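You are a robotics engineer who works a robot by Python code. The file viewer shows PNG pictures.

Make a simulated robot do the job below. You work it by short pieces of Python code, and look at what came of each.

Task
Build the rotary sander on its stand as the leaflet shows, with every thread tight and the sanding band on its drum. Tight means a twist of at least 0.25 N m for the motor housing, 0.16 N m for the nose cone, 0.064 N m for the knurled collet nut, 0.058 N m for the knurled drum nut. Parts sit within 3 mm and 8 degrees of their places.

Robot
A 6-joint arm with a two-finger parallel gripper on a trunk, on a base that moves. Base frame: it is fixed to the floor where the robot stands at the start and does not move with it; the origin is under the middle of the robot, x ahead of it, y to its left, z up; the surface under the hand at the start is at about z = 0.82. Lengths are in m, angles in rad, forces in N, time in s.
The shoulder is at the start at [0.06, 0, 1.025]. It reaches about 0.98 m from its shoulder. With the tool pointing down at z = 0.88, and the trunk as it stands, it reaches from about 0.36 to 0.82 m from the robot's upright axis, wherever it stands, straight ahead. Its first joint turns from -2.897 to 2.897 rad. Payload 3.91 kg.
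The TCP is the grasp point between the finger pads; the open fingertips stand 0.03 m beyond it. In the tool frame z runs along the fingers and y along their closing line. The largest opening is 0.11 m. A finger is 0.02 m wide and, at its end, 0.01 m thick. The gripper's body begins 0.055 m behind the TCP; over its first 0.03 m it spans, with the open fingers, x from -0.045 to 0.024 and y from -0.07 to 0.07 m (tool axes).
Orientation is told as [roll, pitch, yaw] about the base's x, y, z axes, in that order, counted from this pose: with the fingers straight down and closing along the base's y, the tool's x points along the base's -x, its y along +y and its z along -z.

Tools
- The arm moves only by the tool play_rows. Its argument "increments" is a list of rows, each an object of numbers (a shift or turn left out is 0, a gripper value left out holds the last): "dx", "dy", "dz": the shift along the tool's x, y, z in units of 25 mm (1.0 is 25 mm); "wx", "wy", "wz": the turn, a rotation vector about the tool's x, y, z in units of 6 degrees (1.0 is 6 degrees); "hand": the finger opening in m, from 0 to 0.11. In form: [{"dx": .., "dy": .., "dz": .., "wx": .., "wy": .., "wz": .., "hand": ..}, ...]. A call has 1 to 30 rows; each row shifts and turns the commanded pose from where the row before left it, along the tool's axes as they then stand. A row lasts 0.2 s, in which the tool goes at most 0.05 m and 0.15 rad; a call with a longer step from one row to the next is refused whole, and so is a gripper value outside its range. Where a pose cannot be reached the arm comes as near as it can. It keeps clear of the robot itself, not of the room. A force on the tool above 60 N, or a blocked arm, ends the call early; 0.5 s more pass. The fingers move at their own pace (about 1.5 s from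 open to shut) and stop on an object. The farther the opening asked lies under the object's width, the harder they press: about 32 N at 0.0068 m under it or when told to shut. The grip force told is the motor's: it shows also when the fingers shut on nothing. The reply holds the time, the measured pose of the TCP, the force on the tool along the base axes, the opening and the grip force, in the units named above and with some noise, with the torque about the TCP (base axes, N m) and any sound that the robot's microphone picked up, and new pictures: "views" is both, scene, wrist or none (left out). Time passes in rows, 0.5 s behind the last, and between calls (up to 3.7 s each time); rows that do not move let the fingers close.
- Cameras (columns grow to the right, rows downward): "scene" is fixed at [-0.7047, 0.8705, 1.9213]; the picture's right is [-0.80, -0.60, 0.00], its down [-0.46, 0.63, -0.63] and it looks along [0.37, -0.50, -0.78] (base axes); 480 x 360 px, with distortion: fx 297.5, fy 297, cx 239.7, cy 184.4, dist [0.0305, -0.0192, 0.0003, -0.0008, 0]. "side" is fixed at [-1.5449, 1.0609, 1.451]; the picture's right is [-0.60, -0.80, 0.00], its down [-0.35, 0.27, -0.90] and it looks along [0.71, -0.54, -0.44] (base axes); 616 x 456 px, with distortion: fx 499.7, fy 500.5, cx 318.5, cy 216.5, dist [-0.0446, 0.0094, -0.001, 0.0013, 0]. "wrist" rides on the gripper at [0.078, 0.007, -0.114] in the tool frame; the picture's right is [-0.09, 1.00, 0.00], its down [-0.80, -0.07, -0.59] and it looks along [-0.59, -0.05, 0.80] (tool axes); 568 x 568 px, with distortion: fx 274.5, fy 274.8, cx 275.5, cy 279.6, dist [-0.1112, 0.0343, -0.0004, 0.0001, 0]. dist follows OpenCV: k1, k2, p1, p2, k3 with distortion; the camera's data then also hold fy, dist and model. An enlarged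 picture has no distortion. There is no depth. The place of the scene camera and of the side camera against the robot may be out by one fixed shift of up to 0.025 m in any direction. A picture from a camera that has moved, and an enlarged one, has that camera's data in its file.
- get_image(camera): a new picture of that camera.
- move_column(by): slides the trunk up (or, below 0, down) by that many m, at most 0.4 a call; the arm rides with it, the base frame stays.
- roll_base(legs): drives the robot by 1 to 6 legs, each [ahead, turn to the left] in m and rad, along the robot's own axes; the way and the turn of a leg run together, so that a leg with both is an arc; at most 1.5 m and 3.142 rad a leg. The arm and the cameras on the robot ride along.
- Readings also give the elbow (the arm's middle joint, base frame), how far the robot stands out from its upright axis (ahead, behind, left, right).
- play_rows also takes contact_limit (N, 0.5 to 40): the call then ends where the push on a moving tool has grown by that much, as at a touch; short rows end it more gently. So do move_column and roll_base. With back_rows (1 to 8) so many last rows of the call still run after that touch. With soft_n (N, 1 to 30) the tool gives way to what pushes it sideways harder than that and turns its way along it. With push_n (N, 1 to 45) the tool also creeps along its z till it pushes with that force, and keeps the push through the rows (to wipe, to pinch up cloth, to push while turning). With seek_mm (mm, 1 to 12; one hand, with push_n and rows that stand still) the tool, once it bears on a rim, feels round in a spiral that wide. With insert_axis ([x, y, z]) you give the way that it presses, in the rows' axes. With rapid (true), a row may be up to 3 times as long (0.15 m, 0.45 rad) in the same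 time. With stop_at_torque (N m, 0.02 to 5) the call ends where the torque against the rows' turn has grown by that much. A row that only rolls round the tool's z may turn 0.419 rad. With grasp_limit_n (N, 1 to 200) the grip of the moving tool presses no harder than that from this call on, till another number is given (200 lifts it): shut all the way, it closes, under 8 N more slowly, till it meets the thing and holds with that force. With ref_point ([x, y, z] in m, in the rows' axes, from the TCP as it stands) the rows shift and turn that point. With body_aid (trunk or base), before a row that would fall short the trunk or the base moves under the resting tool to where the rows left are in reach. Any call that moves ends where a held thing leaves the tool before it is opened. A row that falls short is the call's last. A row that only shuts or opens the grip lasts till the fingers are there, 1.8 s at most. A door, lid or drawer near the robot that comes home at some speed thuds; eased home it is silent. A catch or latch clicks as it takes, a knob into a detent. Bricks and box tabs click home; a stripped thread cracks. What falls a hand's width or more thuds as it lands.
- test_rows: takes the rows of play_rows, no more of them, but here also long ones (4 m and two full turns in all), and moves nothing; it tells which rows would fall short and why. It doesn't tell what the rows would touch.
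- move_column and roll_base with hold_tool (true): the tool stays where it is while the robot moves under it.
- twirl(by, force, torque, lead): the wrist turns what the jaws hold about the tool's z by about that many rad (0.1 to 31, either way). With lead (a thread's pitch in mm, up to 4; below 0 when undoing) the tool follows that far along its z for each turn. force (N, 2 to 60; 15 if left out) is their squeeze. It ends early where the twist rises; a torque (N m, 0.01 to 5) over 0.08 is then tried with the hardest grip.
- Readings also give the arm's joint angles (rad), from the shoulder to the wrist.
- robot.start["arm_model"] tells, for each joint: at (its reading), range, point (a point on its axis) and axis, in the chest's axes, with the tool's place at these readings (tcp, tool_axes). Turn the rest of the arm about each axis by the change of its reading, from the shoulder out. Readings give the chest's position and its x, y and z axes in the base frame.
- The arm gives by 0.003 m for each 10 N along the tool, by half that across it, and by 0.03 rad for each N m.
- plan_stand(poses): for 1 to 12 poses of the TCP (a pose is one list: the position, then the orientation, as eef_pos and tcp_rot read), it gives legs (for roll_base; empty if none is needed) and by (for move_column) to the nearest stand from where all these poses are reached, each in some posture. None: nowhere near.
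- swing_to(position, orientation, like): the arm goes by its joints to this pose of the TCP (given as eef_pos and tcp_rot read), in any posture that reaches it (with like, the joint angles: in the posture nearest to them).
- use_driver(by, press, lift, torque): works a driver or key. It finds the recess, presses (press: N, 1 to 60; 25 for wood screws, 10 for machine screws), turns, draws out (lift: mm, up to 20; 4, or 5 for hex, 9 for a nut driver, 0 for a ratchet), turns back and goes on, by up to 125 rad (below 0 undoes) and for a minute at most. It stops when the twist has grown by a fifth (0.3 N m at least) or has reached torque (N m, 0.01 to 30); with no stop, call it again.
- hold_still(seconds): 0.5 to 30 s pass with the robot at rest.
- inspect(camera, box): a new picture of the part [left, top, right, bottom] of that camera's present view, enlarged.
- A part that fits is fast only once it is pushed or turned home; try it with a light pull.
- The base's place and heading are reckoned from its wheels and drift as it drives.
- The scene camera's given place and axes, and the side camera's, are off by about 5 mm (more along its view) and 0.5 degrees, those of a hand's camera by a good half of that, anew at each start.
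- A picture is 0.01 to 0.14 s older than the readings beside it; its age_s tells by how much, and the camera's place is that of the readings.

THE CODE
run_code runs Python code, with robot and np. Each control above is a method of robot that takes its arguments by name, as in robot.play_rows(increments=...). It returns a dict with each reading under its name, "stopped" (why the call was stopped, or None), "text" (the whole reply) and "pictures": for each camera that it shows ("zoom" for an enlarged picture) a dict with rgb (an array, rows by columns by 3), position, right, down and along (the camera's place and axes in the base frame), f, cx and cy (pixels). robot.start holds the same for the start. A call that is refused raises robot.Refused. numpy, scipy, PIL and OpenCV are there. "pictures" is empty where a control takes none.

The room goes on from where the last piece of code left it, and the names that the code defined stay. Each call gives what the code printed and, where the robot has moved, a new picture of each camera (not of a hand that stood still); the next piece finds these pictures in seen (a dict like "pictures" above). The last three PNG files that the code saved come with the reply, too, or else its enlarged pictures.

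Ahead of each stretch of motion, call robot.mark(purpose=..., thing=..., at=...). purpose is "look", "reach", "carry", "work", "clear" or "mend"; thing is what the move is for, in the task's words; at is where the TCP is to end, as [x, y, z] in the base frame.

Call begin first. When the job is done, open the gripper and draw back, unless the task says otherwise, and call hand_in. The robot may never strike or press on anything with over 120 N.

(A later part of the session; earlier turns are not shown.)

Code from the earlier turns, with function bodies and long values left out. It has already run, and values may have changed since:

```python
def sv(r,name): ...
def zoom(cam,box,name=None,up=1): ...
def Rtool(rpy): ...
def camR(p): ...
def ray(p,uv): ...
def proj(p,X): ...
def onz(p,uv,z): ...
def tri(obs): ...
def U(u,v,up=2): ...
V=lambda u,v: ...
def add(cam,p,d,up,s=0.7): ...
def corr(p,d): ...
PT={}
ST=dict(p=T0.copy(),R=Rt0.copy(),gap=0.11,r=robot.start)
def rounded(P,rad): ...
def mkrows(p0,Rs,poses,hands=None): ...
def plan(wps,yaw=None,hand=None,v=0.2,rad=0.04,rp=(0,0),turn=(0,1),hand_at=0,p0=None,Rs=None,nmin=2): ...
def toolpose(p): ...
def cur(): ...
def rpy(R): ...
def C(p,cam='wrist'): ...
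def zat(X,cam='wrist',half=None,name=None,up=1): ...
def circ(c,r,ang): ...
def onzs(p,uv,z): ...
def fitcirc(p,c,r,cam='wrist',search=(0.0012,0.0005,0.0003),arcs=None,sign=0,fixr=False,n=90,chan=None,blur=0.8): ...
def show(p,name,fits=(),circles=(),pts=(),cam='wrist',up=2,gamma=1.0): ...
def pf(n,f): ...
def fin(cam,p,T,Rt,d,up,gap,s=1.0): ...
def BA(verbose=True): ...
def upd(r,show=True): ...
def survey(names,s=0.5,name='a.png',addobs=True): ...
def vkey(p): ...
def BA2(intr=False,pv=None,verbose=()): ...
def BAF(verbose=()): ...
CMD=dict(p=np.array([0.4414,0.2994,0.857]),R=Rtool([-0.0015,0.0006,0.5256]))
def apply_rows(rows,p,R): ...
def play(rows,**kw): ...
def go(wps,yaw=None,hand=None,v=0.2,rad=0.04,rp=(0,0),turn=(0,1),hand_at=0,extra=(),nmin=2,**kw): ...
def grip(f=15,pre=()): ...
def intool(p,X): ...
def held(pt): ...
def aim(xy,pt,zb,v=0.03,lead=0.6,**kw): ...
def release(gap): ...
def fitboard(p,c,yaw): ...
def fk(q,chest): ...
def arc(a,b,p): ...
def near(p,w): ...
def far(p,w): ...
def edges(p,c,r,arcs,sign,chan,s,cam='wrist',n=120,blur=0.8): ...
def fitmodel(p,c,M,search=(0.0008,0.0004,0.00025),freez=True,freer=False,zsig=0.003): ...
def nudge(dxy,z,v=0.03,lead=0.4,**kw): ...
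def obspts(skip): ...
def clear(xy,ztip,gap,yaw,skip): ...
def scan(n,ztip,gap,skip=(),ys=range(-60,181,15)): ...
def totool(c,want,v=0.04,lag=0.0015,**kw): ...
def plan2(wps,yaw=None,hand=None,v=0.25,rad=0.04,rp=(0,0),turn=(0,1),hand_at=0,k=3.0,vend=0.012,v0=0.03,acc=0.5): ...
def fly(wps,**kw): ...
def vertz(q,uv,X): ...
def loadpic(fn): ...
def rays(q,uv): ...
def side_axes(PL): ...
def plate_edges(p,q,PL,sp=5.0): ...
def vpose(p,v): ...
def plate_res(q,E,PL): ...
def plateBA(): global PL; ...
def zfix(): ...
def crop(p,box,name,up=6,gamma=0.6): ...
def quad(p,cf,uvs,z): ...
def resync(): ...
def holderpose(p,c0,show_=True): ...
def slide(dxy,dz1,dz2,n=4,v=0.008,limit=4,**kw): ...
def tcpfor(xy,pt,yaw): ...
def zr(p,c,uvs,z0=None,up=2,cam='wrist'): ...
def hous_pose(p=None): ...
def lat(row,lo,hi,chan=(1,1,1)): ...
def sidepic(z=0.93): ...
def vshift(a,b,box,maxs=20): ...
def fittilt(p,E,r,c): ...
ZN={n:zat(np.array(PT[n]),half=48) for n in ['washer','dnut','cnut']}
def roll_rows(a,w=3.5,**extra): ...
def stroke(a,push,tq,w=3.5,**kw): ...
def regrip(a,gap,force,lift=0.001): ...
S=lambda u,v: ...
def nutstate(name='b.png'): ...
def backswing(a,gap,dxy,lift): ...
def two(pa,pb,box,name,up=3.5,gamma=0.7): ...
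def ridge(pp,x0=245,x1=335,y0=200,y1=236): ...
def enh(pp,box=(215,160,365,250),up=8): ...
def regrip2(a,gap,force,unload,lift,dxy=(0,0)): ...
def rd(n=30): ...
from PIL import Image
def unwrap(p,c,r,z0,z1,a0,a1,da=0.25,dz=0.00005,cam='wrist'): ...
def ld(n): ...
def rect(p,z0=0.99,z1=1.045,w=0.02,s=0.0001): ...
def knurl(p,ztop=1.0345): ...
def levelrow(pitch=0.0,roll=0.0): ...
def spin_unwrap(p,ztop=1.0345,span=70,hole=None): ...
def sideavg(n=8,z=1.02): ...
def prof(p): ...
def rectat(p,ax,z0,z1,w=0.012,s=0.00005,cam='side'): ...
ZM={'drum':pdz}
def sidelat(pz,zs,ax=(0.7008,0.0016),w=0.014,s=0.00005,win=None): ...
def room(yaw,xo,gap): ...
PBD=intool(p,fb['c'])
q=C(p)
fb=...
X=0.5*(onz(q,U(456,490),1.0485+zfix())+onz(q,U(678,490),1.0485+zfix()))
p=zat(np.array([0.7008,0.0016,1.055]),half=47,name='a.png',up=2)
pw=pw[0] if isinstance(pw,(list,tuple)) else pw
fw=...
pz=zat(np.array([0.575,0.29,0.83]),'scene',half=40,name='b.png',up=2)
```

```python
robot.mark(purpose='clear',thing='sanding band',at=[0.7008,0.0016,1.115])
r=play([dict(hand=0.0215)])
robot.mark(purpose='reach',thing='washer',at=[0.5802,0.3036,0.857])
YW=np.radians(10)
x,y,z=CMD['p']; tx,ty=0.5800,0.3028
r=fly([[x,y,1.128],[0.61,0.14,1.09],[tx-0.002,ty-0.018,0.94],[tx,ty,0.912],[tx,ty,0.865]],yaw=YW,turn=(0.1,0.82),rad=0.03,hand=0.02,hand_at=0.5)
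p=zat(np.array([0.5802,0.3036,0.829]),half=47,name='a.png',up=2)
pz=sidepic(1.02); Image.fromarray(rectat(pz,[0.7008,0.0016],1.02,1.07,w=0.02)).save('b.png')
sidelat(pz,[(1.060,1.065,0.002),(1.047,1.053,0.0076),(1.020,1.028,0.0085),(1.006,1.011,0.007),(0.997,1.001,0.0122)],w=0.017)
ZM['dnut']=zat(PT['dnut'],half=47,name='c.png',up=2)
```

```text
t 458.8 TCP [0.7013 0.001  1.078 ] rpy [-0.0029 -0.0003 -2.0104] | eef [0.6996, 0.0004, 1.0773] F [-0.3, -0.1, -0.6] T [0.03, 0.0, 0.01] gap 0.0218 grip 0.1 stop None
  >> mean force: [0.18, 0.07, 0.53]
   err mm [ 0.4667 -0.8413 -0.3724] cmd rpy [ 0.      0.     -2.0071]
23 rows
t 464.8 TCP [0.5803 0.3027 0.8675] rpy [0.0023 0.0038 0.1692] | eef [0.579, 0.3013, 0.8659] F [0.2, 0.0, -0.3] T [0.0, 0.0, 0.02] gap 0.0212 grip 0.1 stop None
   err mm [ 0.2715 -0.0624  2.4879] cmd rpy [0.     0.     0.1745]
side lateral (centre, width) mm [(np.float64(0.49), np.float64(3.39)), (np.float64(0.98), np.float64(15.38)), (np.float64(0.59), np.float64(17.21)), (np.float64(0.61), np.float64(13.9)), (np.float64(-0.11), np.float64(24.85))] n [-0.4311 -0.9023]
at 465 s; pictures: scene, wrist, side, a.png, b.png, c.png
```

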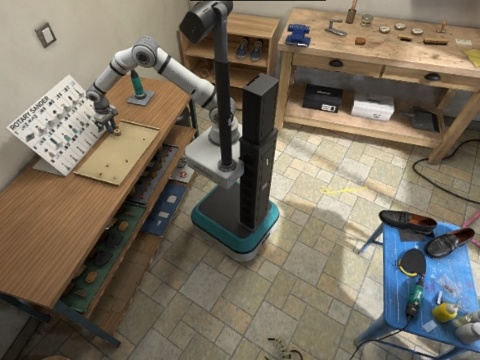

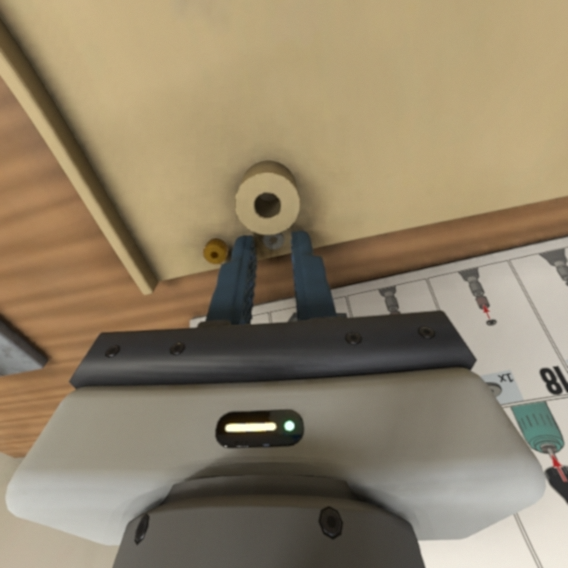

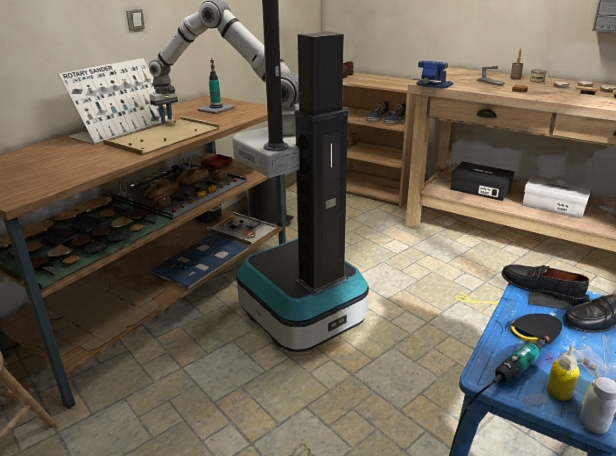

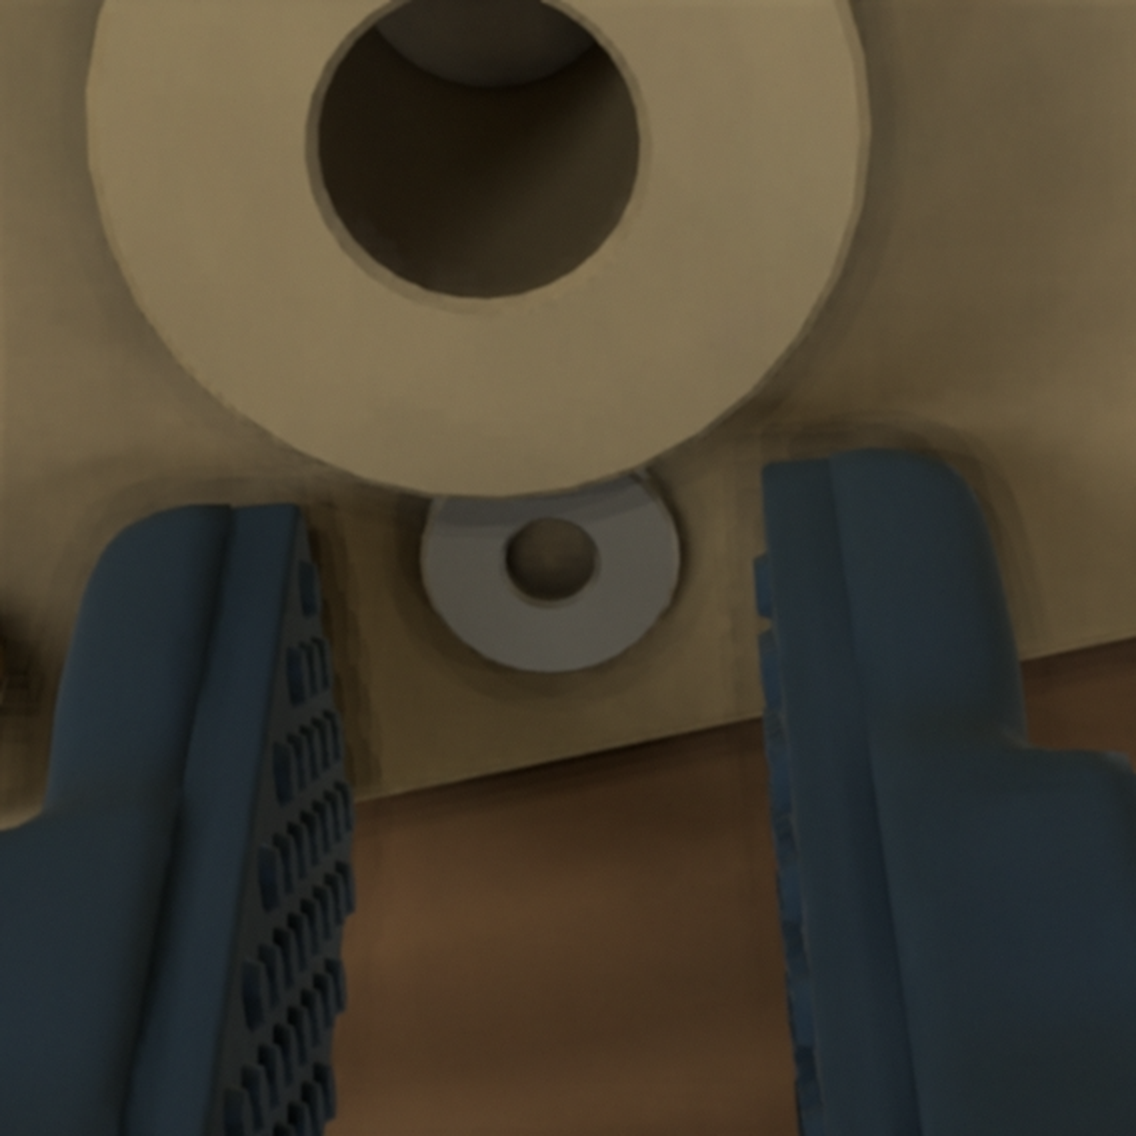

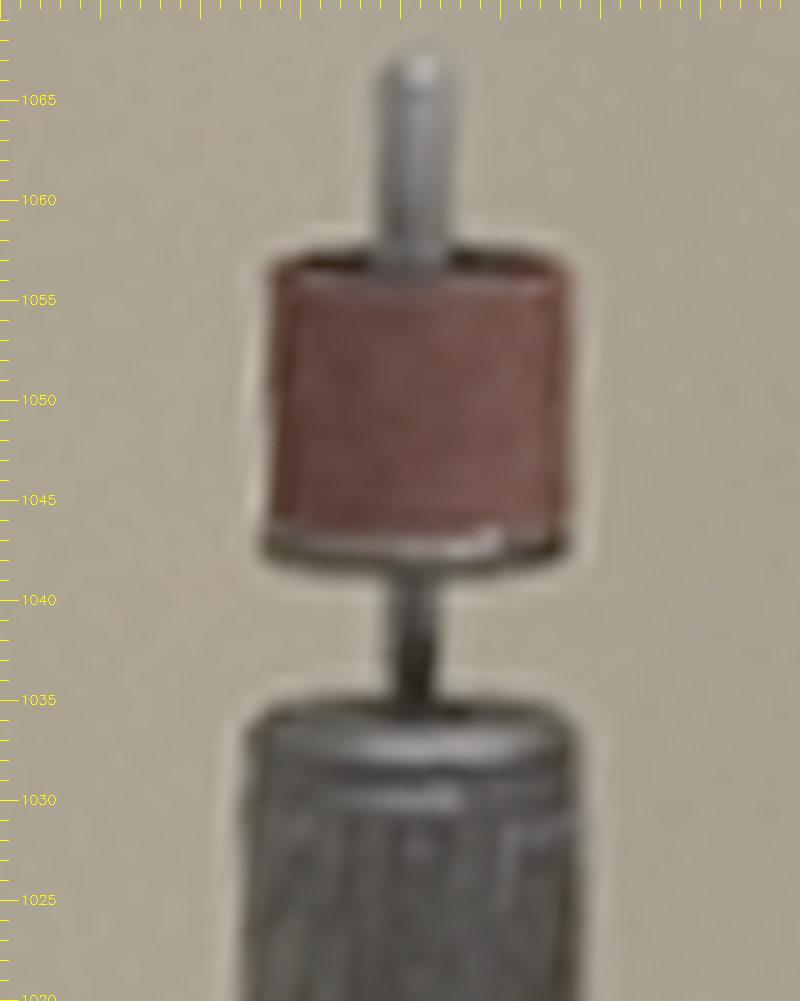

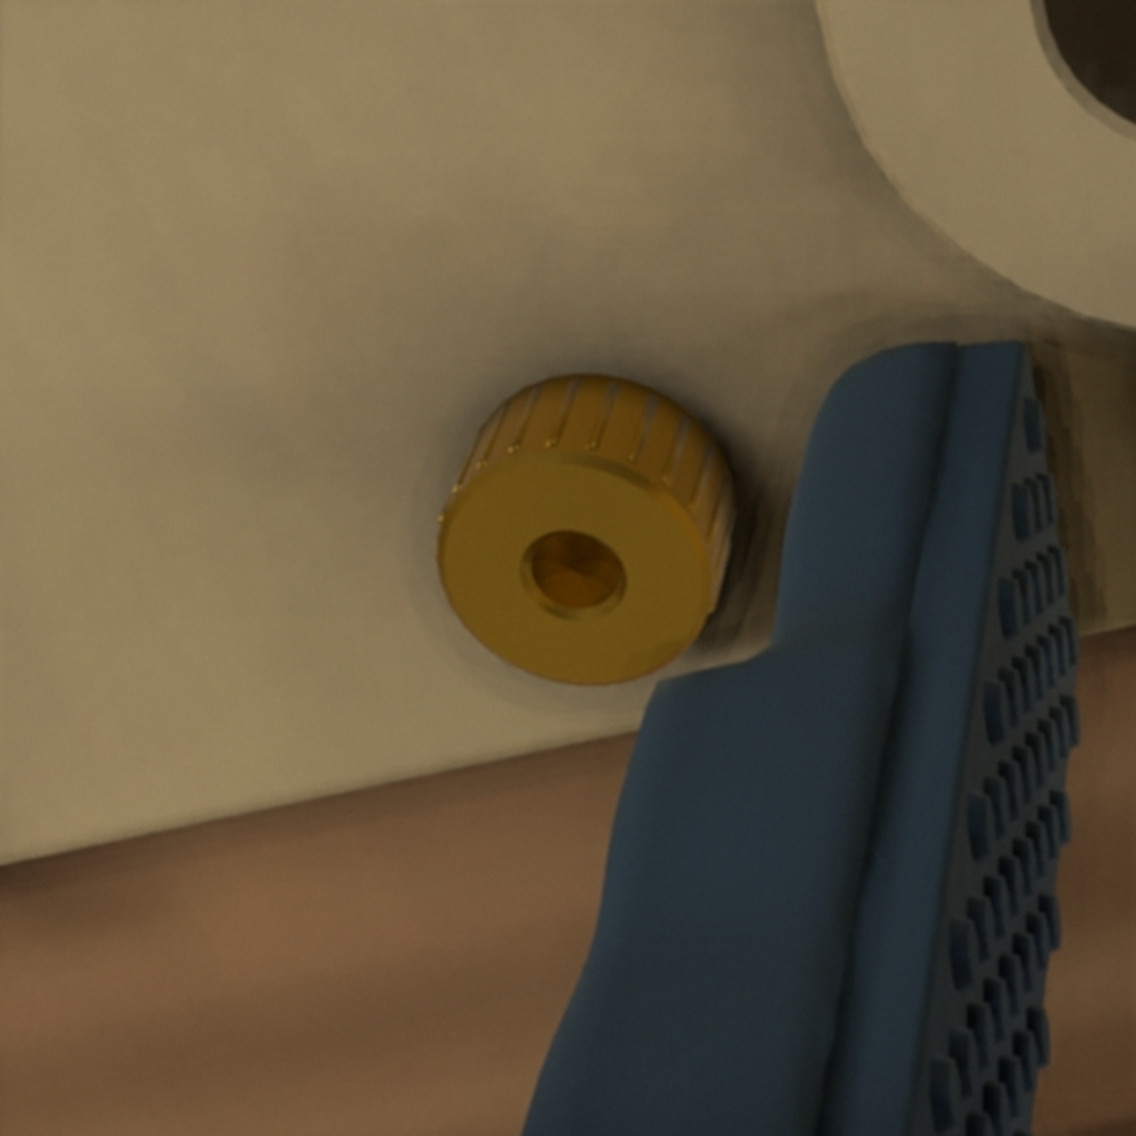

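```python
q=C(p)
fw=fitmodel(p,onz(q,U(551,560),0.8282+zfix()),[(0.0067,0,[(-100,100)],-1),(0.0023,0,[(100,260)],1)],search=(0.0006,0.0003,0.0002),freez=False,freer=True)
show(p,'a.png',fits=[fw],up=2,gamma=0.7);
pn_=ZM['dnut']; qn=C(pn_)
fdn=fitmodel(pn_,onz(qn,U(573,574),0.8355+zfix()),[(0.0072,0,[(-60,60)],0),(0.0028,0,None,1)],search=(0.0006,0.0003,0.0002),freez=False,freer=True)
show(pn_,'b.png',fits=[fdn],up=2,gamma=0.7,circles=[(fdn['c']-[0,0,0.0085],0.0075)]);
# height of the nut from two views
pn2=ZN['dnut']; pn2=pn2[0] if isinstance(pn2,(list,tuple)) else pn2
for z in (0.834,0.835,0.836,0.837):
    print(z,onz(qn,U(573,574),z+zfix())-onz(q,U(551,560),0.8282+zfix()), onz(C(pw),U(296,220),z)-onz(C(pw),U(571,579),0.8282))
```

```text
fit [0.579  0.3027 0.8292] tool [0.0011 0.0001 0.0383] mad 0.028 frac [np.float64(1.0), np.float64(1.0)] ('d', array([13.6296,  4.8605]))
fit [0.5887 0.2665 0.8365] tool [-0.0023 -0.0372  0.0309] mad 0.015 frac [np.float64(0.88), np.float64(0.94)] ('d', array([13.8054,  5.5782]))
0.834 [ 0.0103 -0.0366  0.0058] [ 0.0105 -0.035   0.0058]
0.835 [ 0.0097 -0.0364  0.0068] [ 0.0097 -0.0358  0.0068]
0.836 [ 0.0091 -0.0361  0.0078] [ 0.0089 -0.0367  0.0078]
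0.837 [ 0.0085 -0.0359  0.0088] [ 0.0081 -0.0375  0.0088]
at 465 s; pictures: a.png, b.png
```

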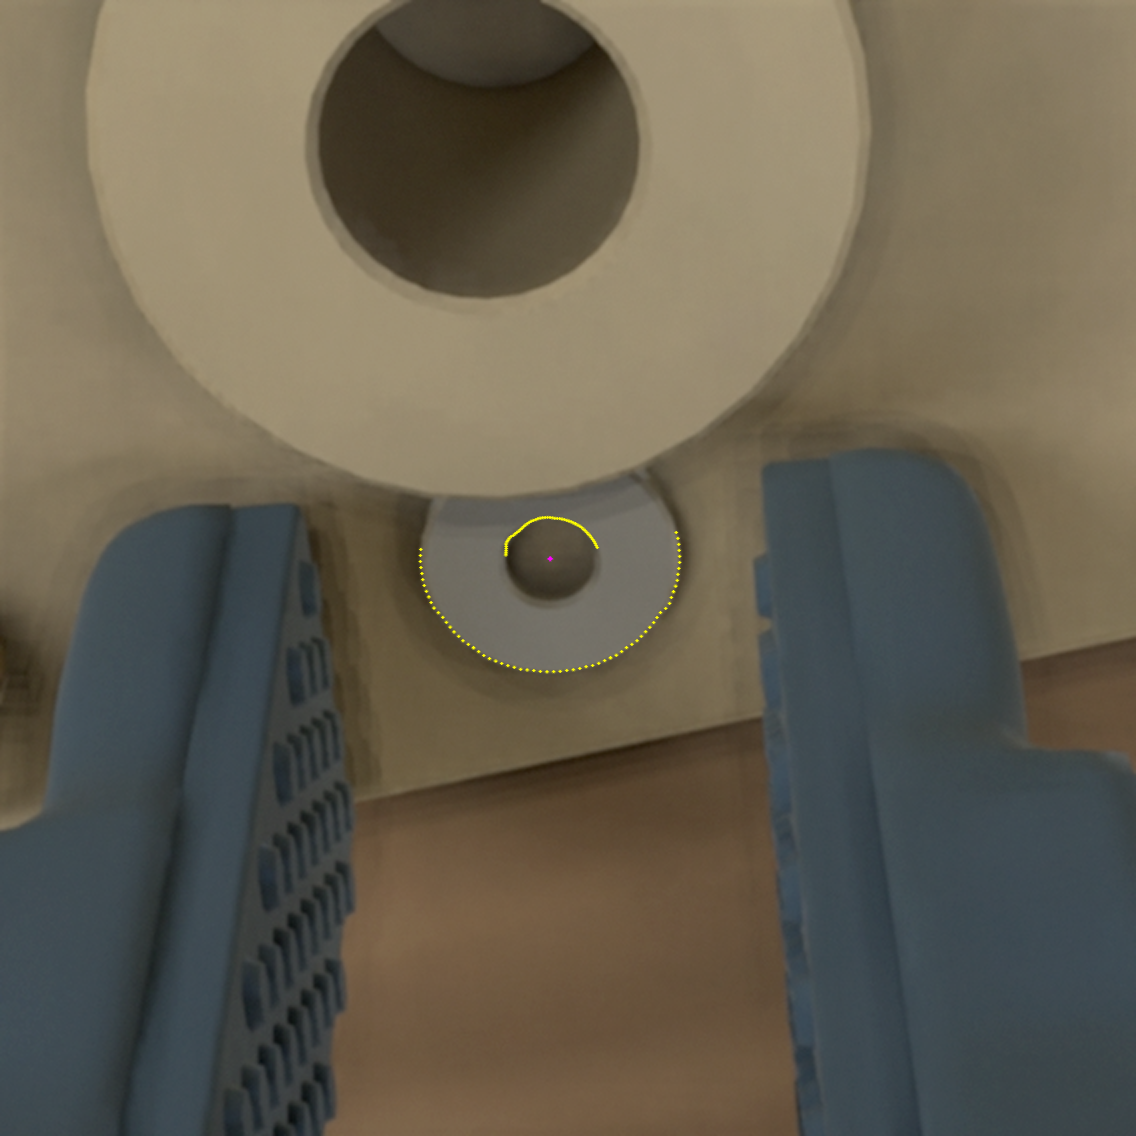

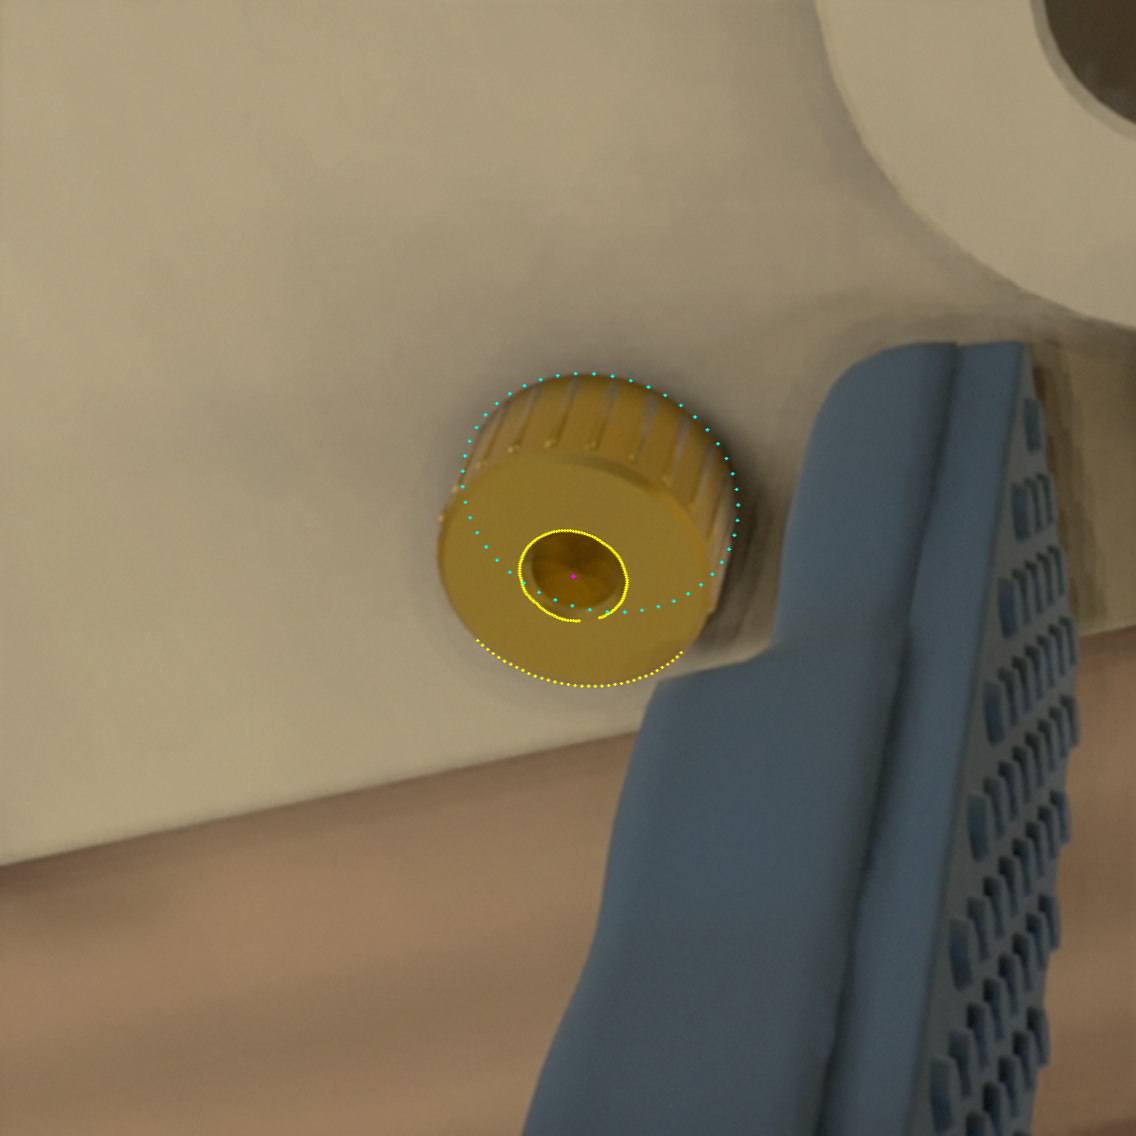

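```python
PT['dnut']=np.array([0.5893,0.2670,0.8355])
r=nudge((-0.0006,-0.0001),CMD['p'][2]-0.0135,v=0.015,lead=0.3,contact_limit=2.5,views='wrist')
p=zat(np.array([0.5802,0.3036,0.829]),half=47,name='a.png',up=2)
WS=[(0.00682,0,[(-80,80)],-1),(0.00243,0,[(100,260)],1)]
fw=fitmodel(p,[*fw['c'][:2],ST['p'][2]-0.0288],WS,search=(0.002,0.0004,0.0002),freez=False)
show(p,'a.png',fits=[fw],up=2,gamma=0.7);
```

```text
t 466.5 TCP [0.5795 0.3029 0.8582] rpy [-0.      0.0028  0.1703] | eef [0.578, 0.3024, 0.8578] F [0.7, -0.7, 0.2] T [-0.02, -0.01, 0.03] gap 0.0212 grip 0.2 stop stopped in row 6: the force on the tool changed by as much as was asked; the commanded pose now lies on the row's line, as far along as the tool got
  >> stopped in row 6: the force on the tool changed by as much as was asked; the commanded pose now lies on the row's line, as far along as the tool got
   err mm [0.1261 0.177  0.    ] cmd rpy [0.     0.     0.1745]
fit [0.5795 0.3019 0.8294] tool [ 0.0001 -0.0009  0.0288] mad 0.041 frac [np.float64(1.0), np.float64(0.96)]
at 466 s; pictures: scene, wrist, side, a.png
```

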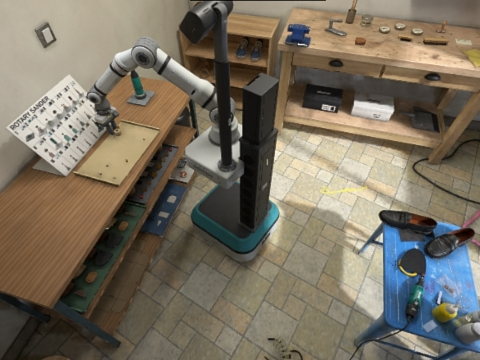

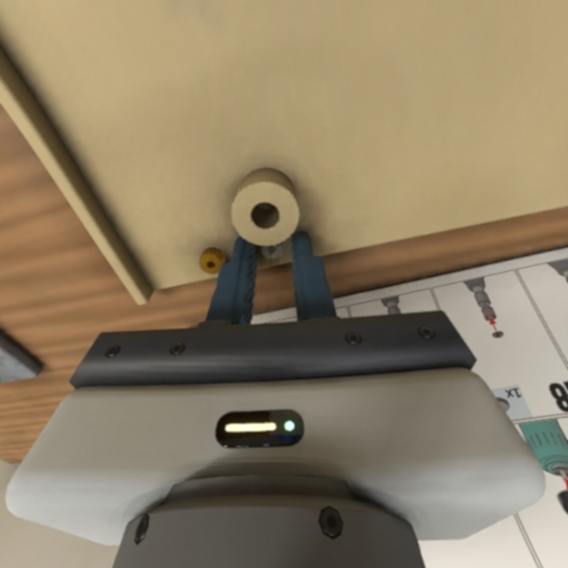

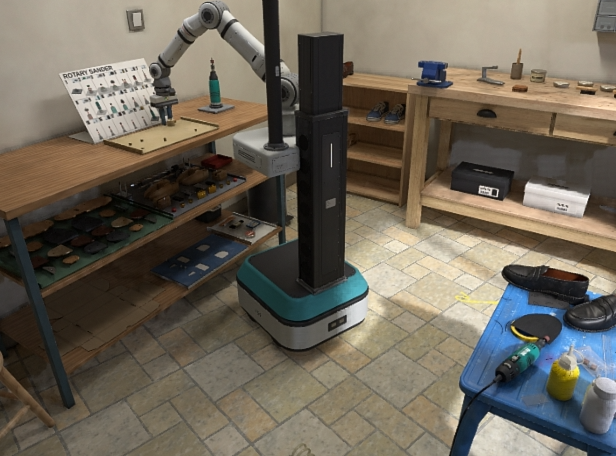

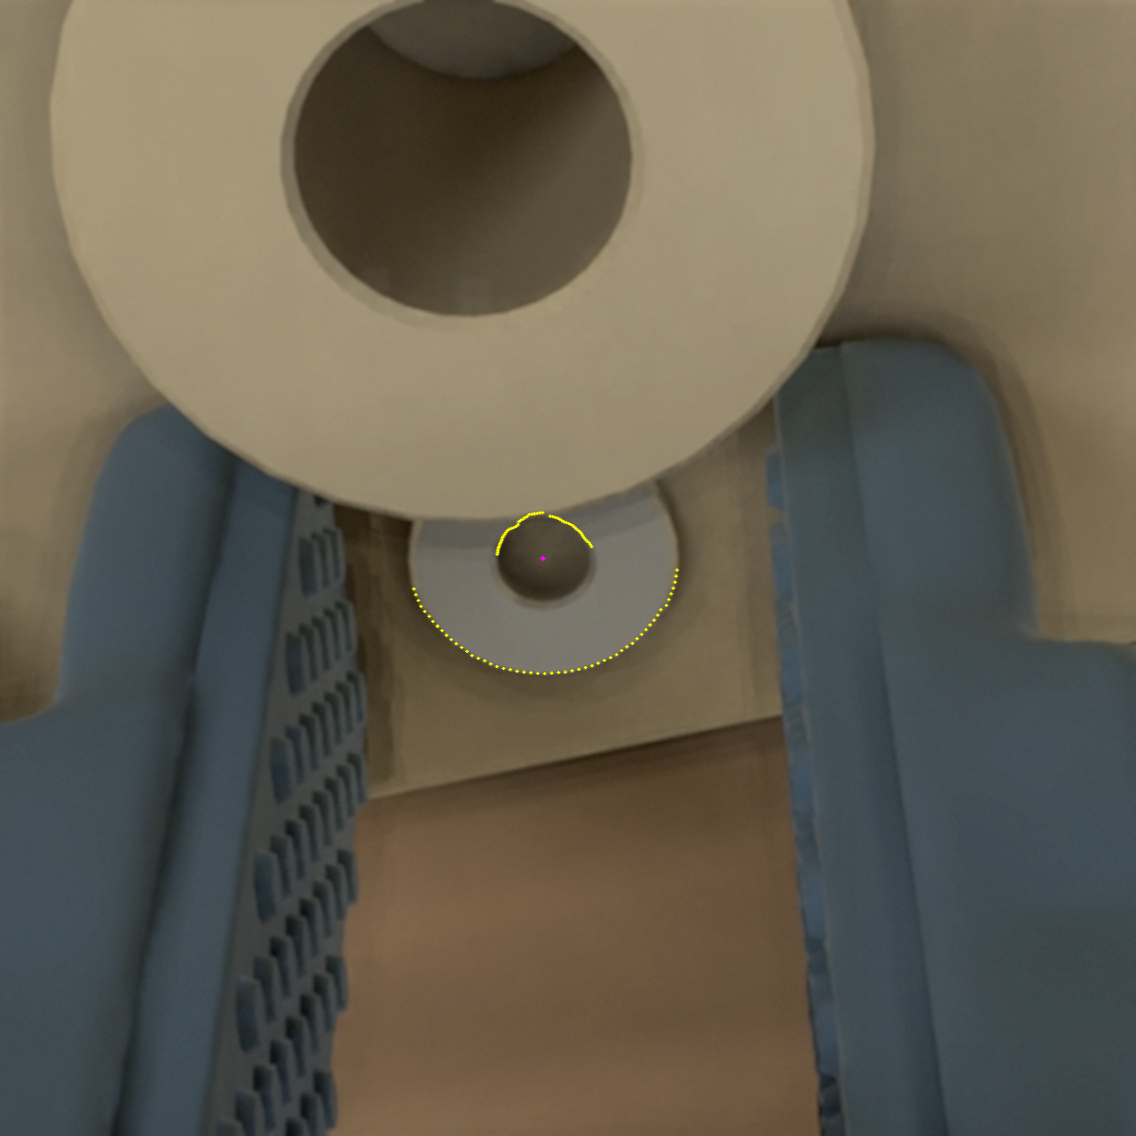

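```python
r=play([dict(dz=0.0009/0.025),dict(),dict(hand=0.0)],grasp_limit_n=9,views='wrist')
p=zat(np.array([0.5802,0.3036,0.829]),half=47)
WS=[(0.00682,0,[(-50,50)],-1),(0.0026,0,[(-70,70)],0)]
fw=fitmodel(p,[*fw['c'][:2],ST['p'][2]-0.0288],WS[:1],search=(0.0015,0.0004,0.0002),freez=False)
show(p,'a.png',fits=[fw],up=2,gamma=0.7);
```

```text
t 468.2 TCP [0.5788 0.3027 0.8571] rpy [-0.0006  0.0002  0.1697] | eef [0.5779, 0.3023, 0.8577] F [-0.5, 0.6, 4.1] T [0.03, -0.02, -0.03] gap 0.0014 grip 31.4 stop None
  >> mean force: [-0.64, -0.43, 3.18]
   err mm [-0.5716  0.0193 -0.1969] cmd rpy [0.     0.     0.1745]
fit [0.5804 0.3018 0.8283] tool [-0.0014 -0.0011  0.0288] mad 0.062 frac [np.float64(0.44)]
at 468 s; pictures: scene, wrist, side, a.png
```

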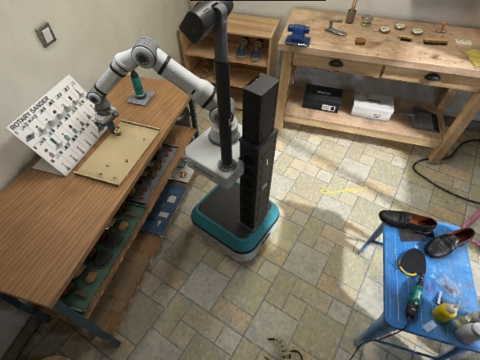

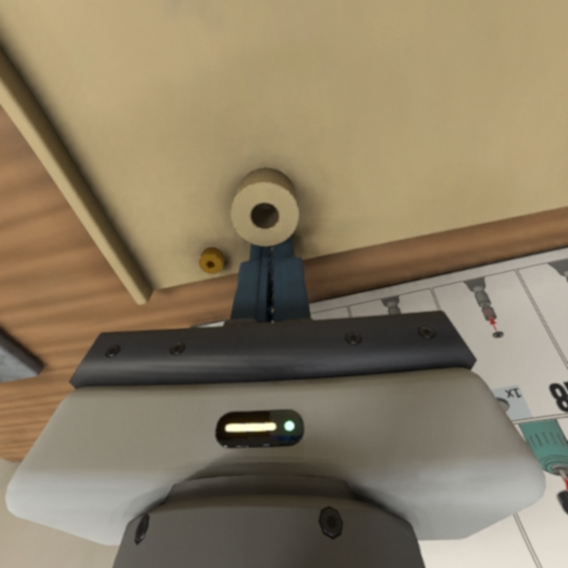

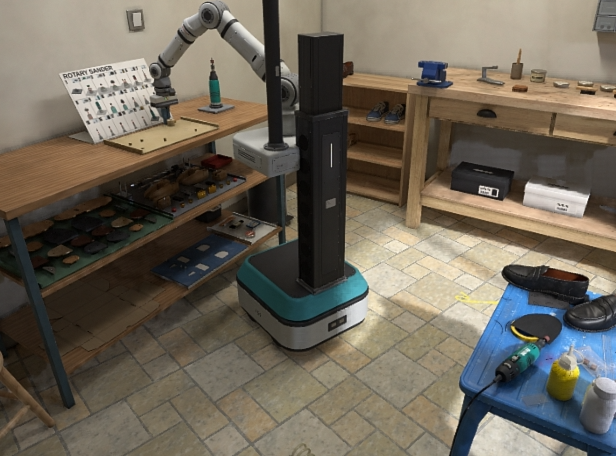

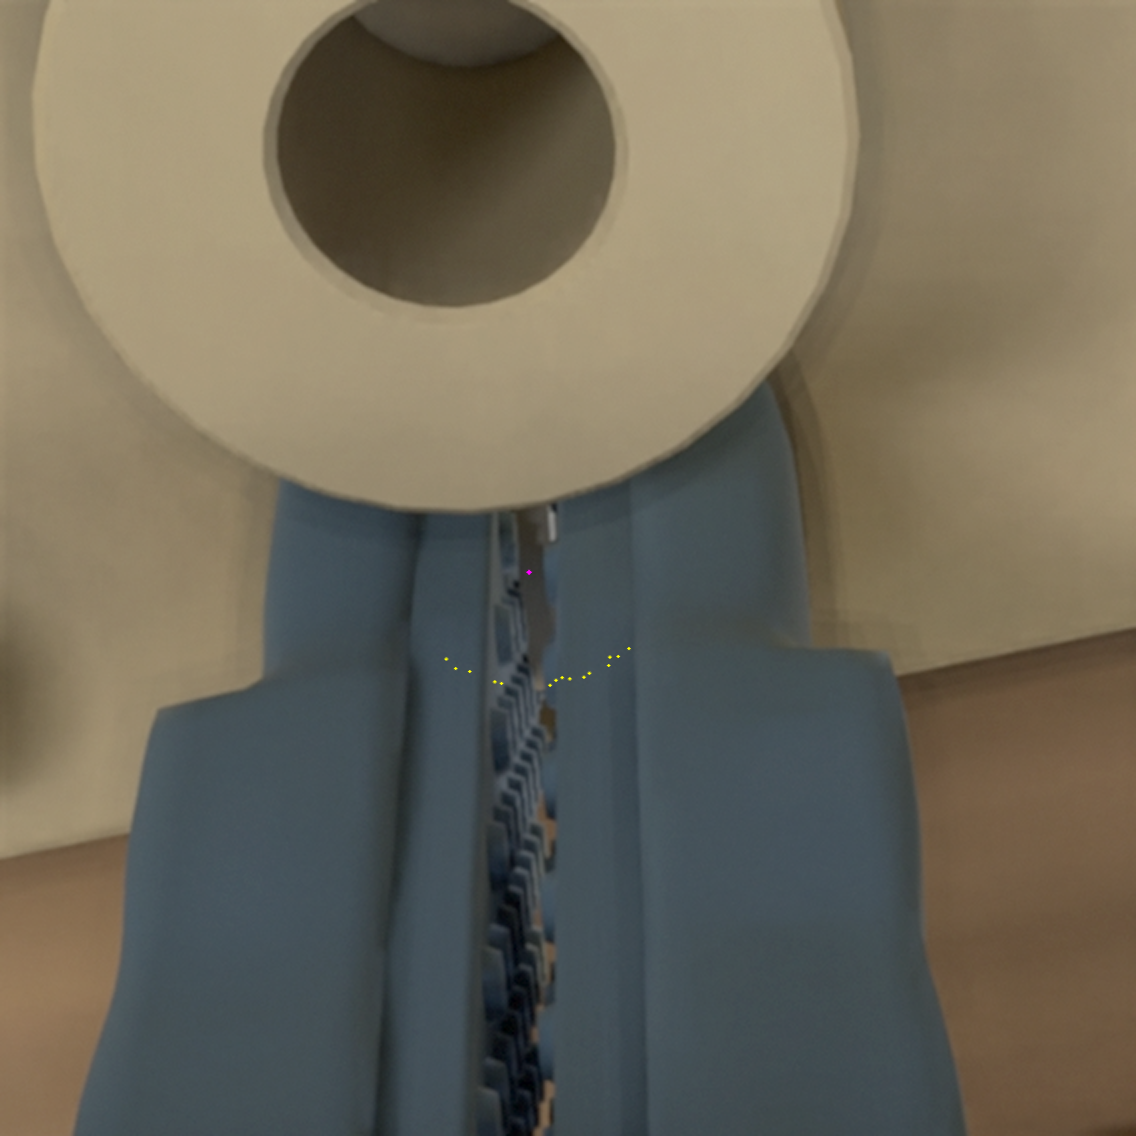

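```python
pp=zoom('wrist',[252,228,296,272])
Image.fromarray((255*(pp['rgb']/255.)**0.6).astype(np.uint8)).resize((1136,1136),Image.LANCZOS).save('a.png')
pz=zat(np.array([0.58,0.303,0.835]),'scene',half=20,name='b.png',up=2)
pz=zat(np.array([0.58,0.303,0.835]),'side',half=20,name='c.png',up=2)
print(ST['r']['text'])
```

```text
time: 468.2
eef_pos: [0.5779, 0.3023, 0.8577]
tcp_rot: [-0.002, 0.002, 0.169]
wrist_force: [-0.5, 0.6, 4.1]
mean force: [-0.64, -0.43, 3.18]
ft_torque: [0.03, -0.02, -0.03]
finger_gap: 0.0014
grip_force: 31.4
joint angles: [-0.527, 0.763, 0.0, 1.559, 0.0, 0.82, 0.358]
elbow: [0.3243, 0.1526, 1.2892]
joints allow a turn about the tool's z of: [2.618, -3.316]
trunk travel left (down, up): [-0.45, 0.16]
robot x, y, heading: [0.0005, -0.0013, 0.003]
stands out: [0.637, 0.26, 0.361, 0.263]
chest position: [-0.0002, 0.0003, 1.0256]
chest axes: [[1.0, 0.0, 0.0001], [0.0, 1.0, 0.0001], [-0.0001, -0.0001, 1.0]]
at 468 s; pictures: a.png, b.png, c.png
```

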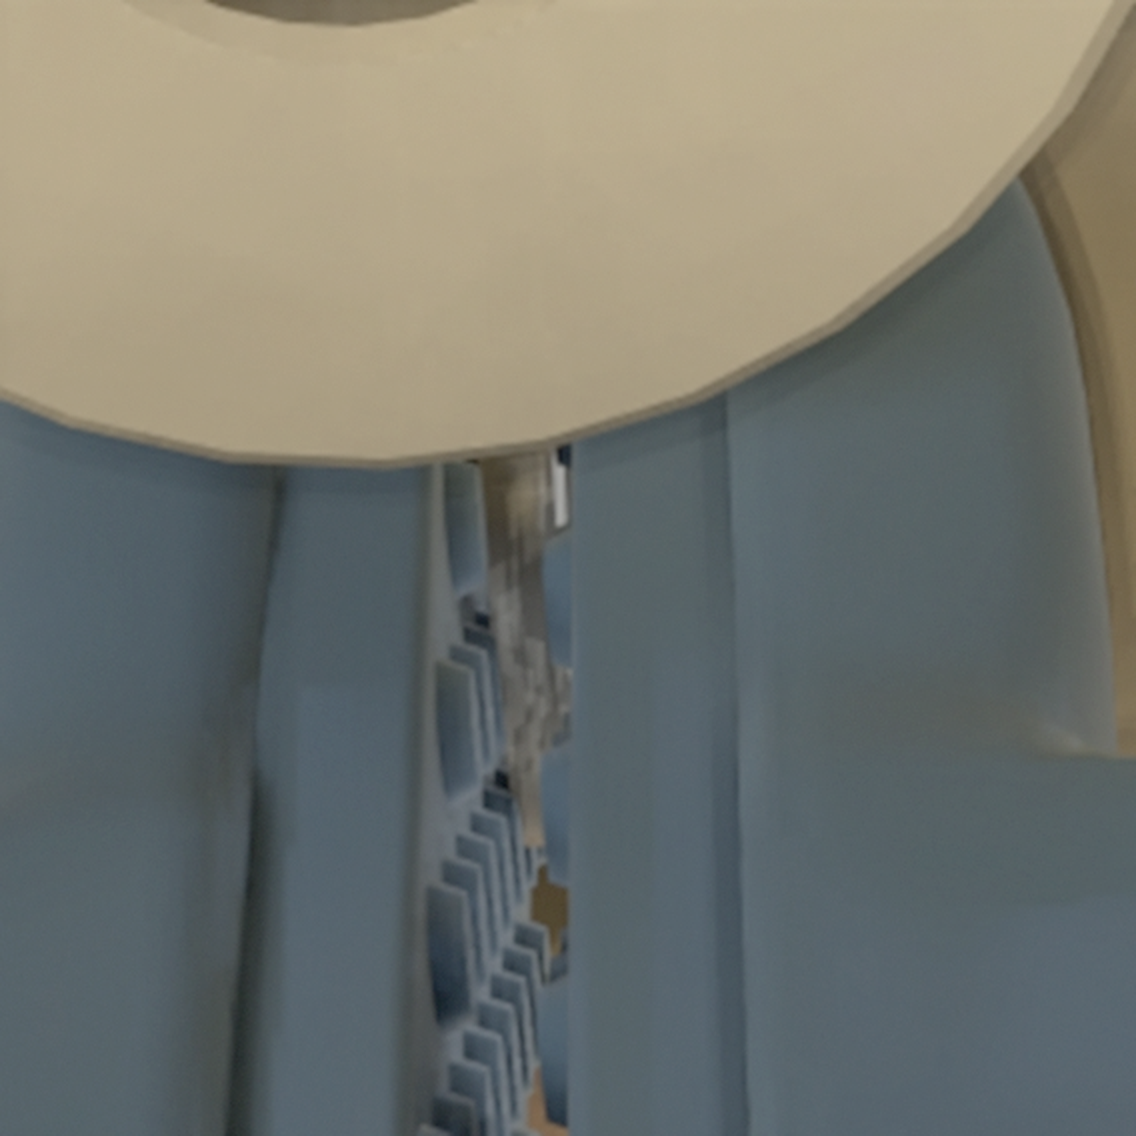

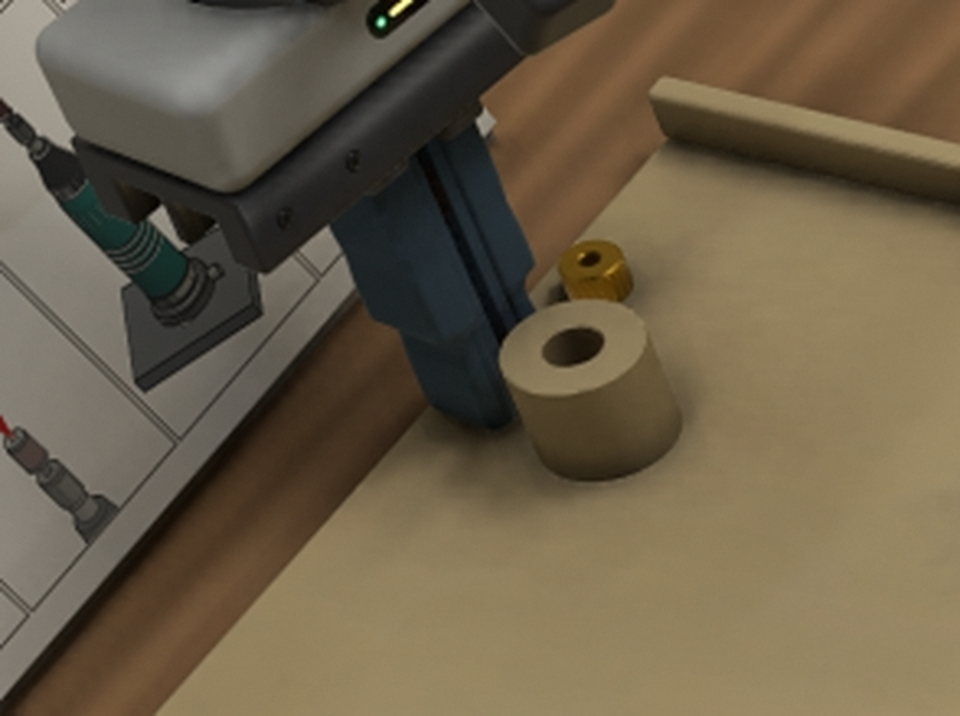

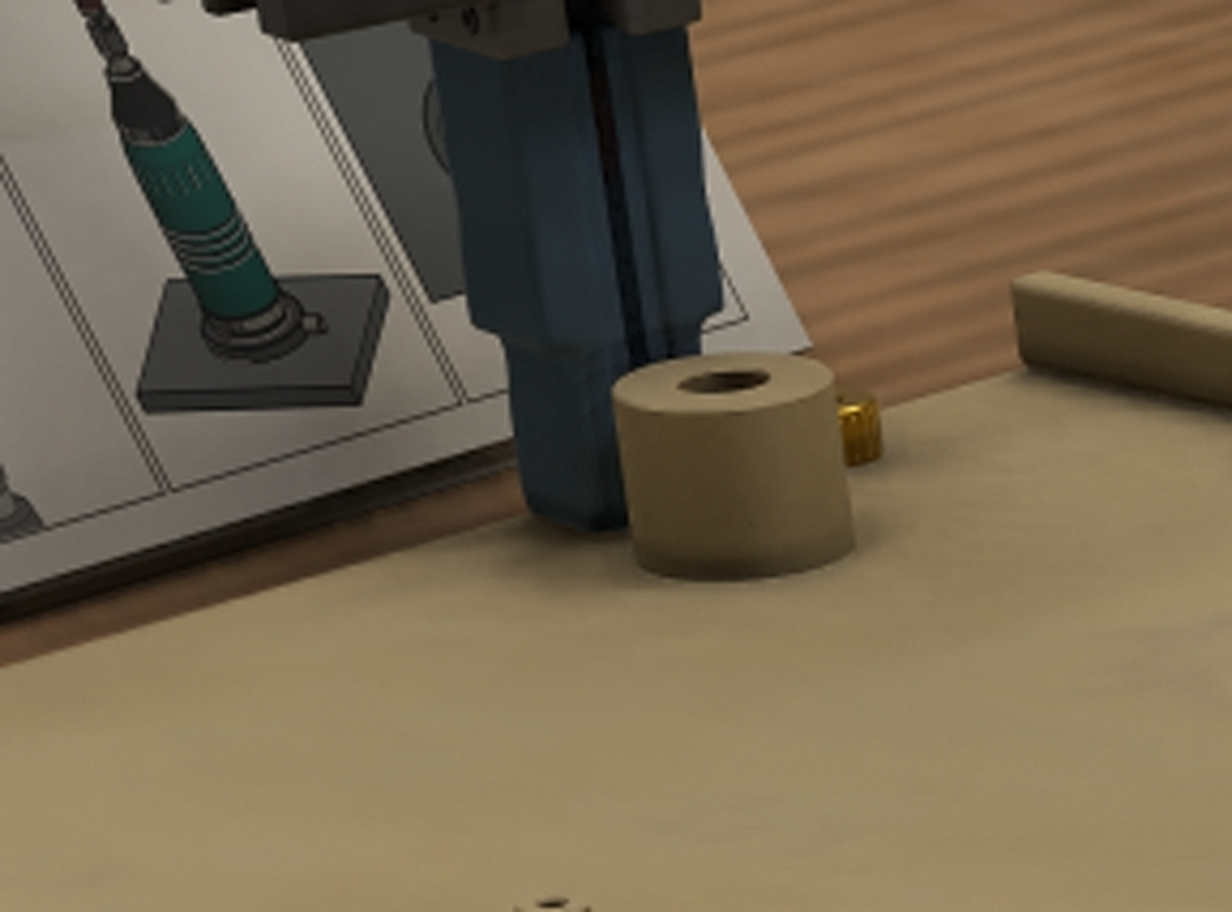

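```python
robot.mark(purpose='mend',thing='washer',at=[0.557,0.352,0.866])
x,y,z=CMD['p']; YW2=np.radians(-19)
rows=plan2([[x,y,z+0.007],[0.575,0.328,z+0.008],[0.555,0.345,z+0.008],[0.555,0.345,0.8592]],yaw=YW2,turn=(0.3,0.85),rad=0.007,v=0.08)
r=play(rows,views='wrist')
p=zat(np.array([0.555,0.345,0.832]),half=47,name='a.png',up=2)
pz=zat(np.array([0.555,0.345,0.84]),'side',half=51); Image.fromarray(rectat(pz,ST['p'],0.82,0.85,w=0.02)).save('b.png')
```

```text
t 470.2 TCP [0.5557 0.3457 0.8594] rpy [ 0.0008  0.0027 -0.3314] | eef [0.556, 0.345, 0.8592] F [-0.2, 0.0, -0.7] T [0.01, 0.0, -0.02] gap 0.0014 grip 9.3 stop None
   err mm [0.661  0.7013 0.1879] cmd rpy [ 0.      0.     -0.3316]
at 470 s; pictures: scene, wrist, side, a.png, b.png
```

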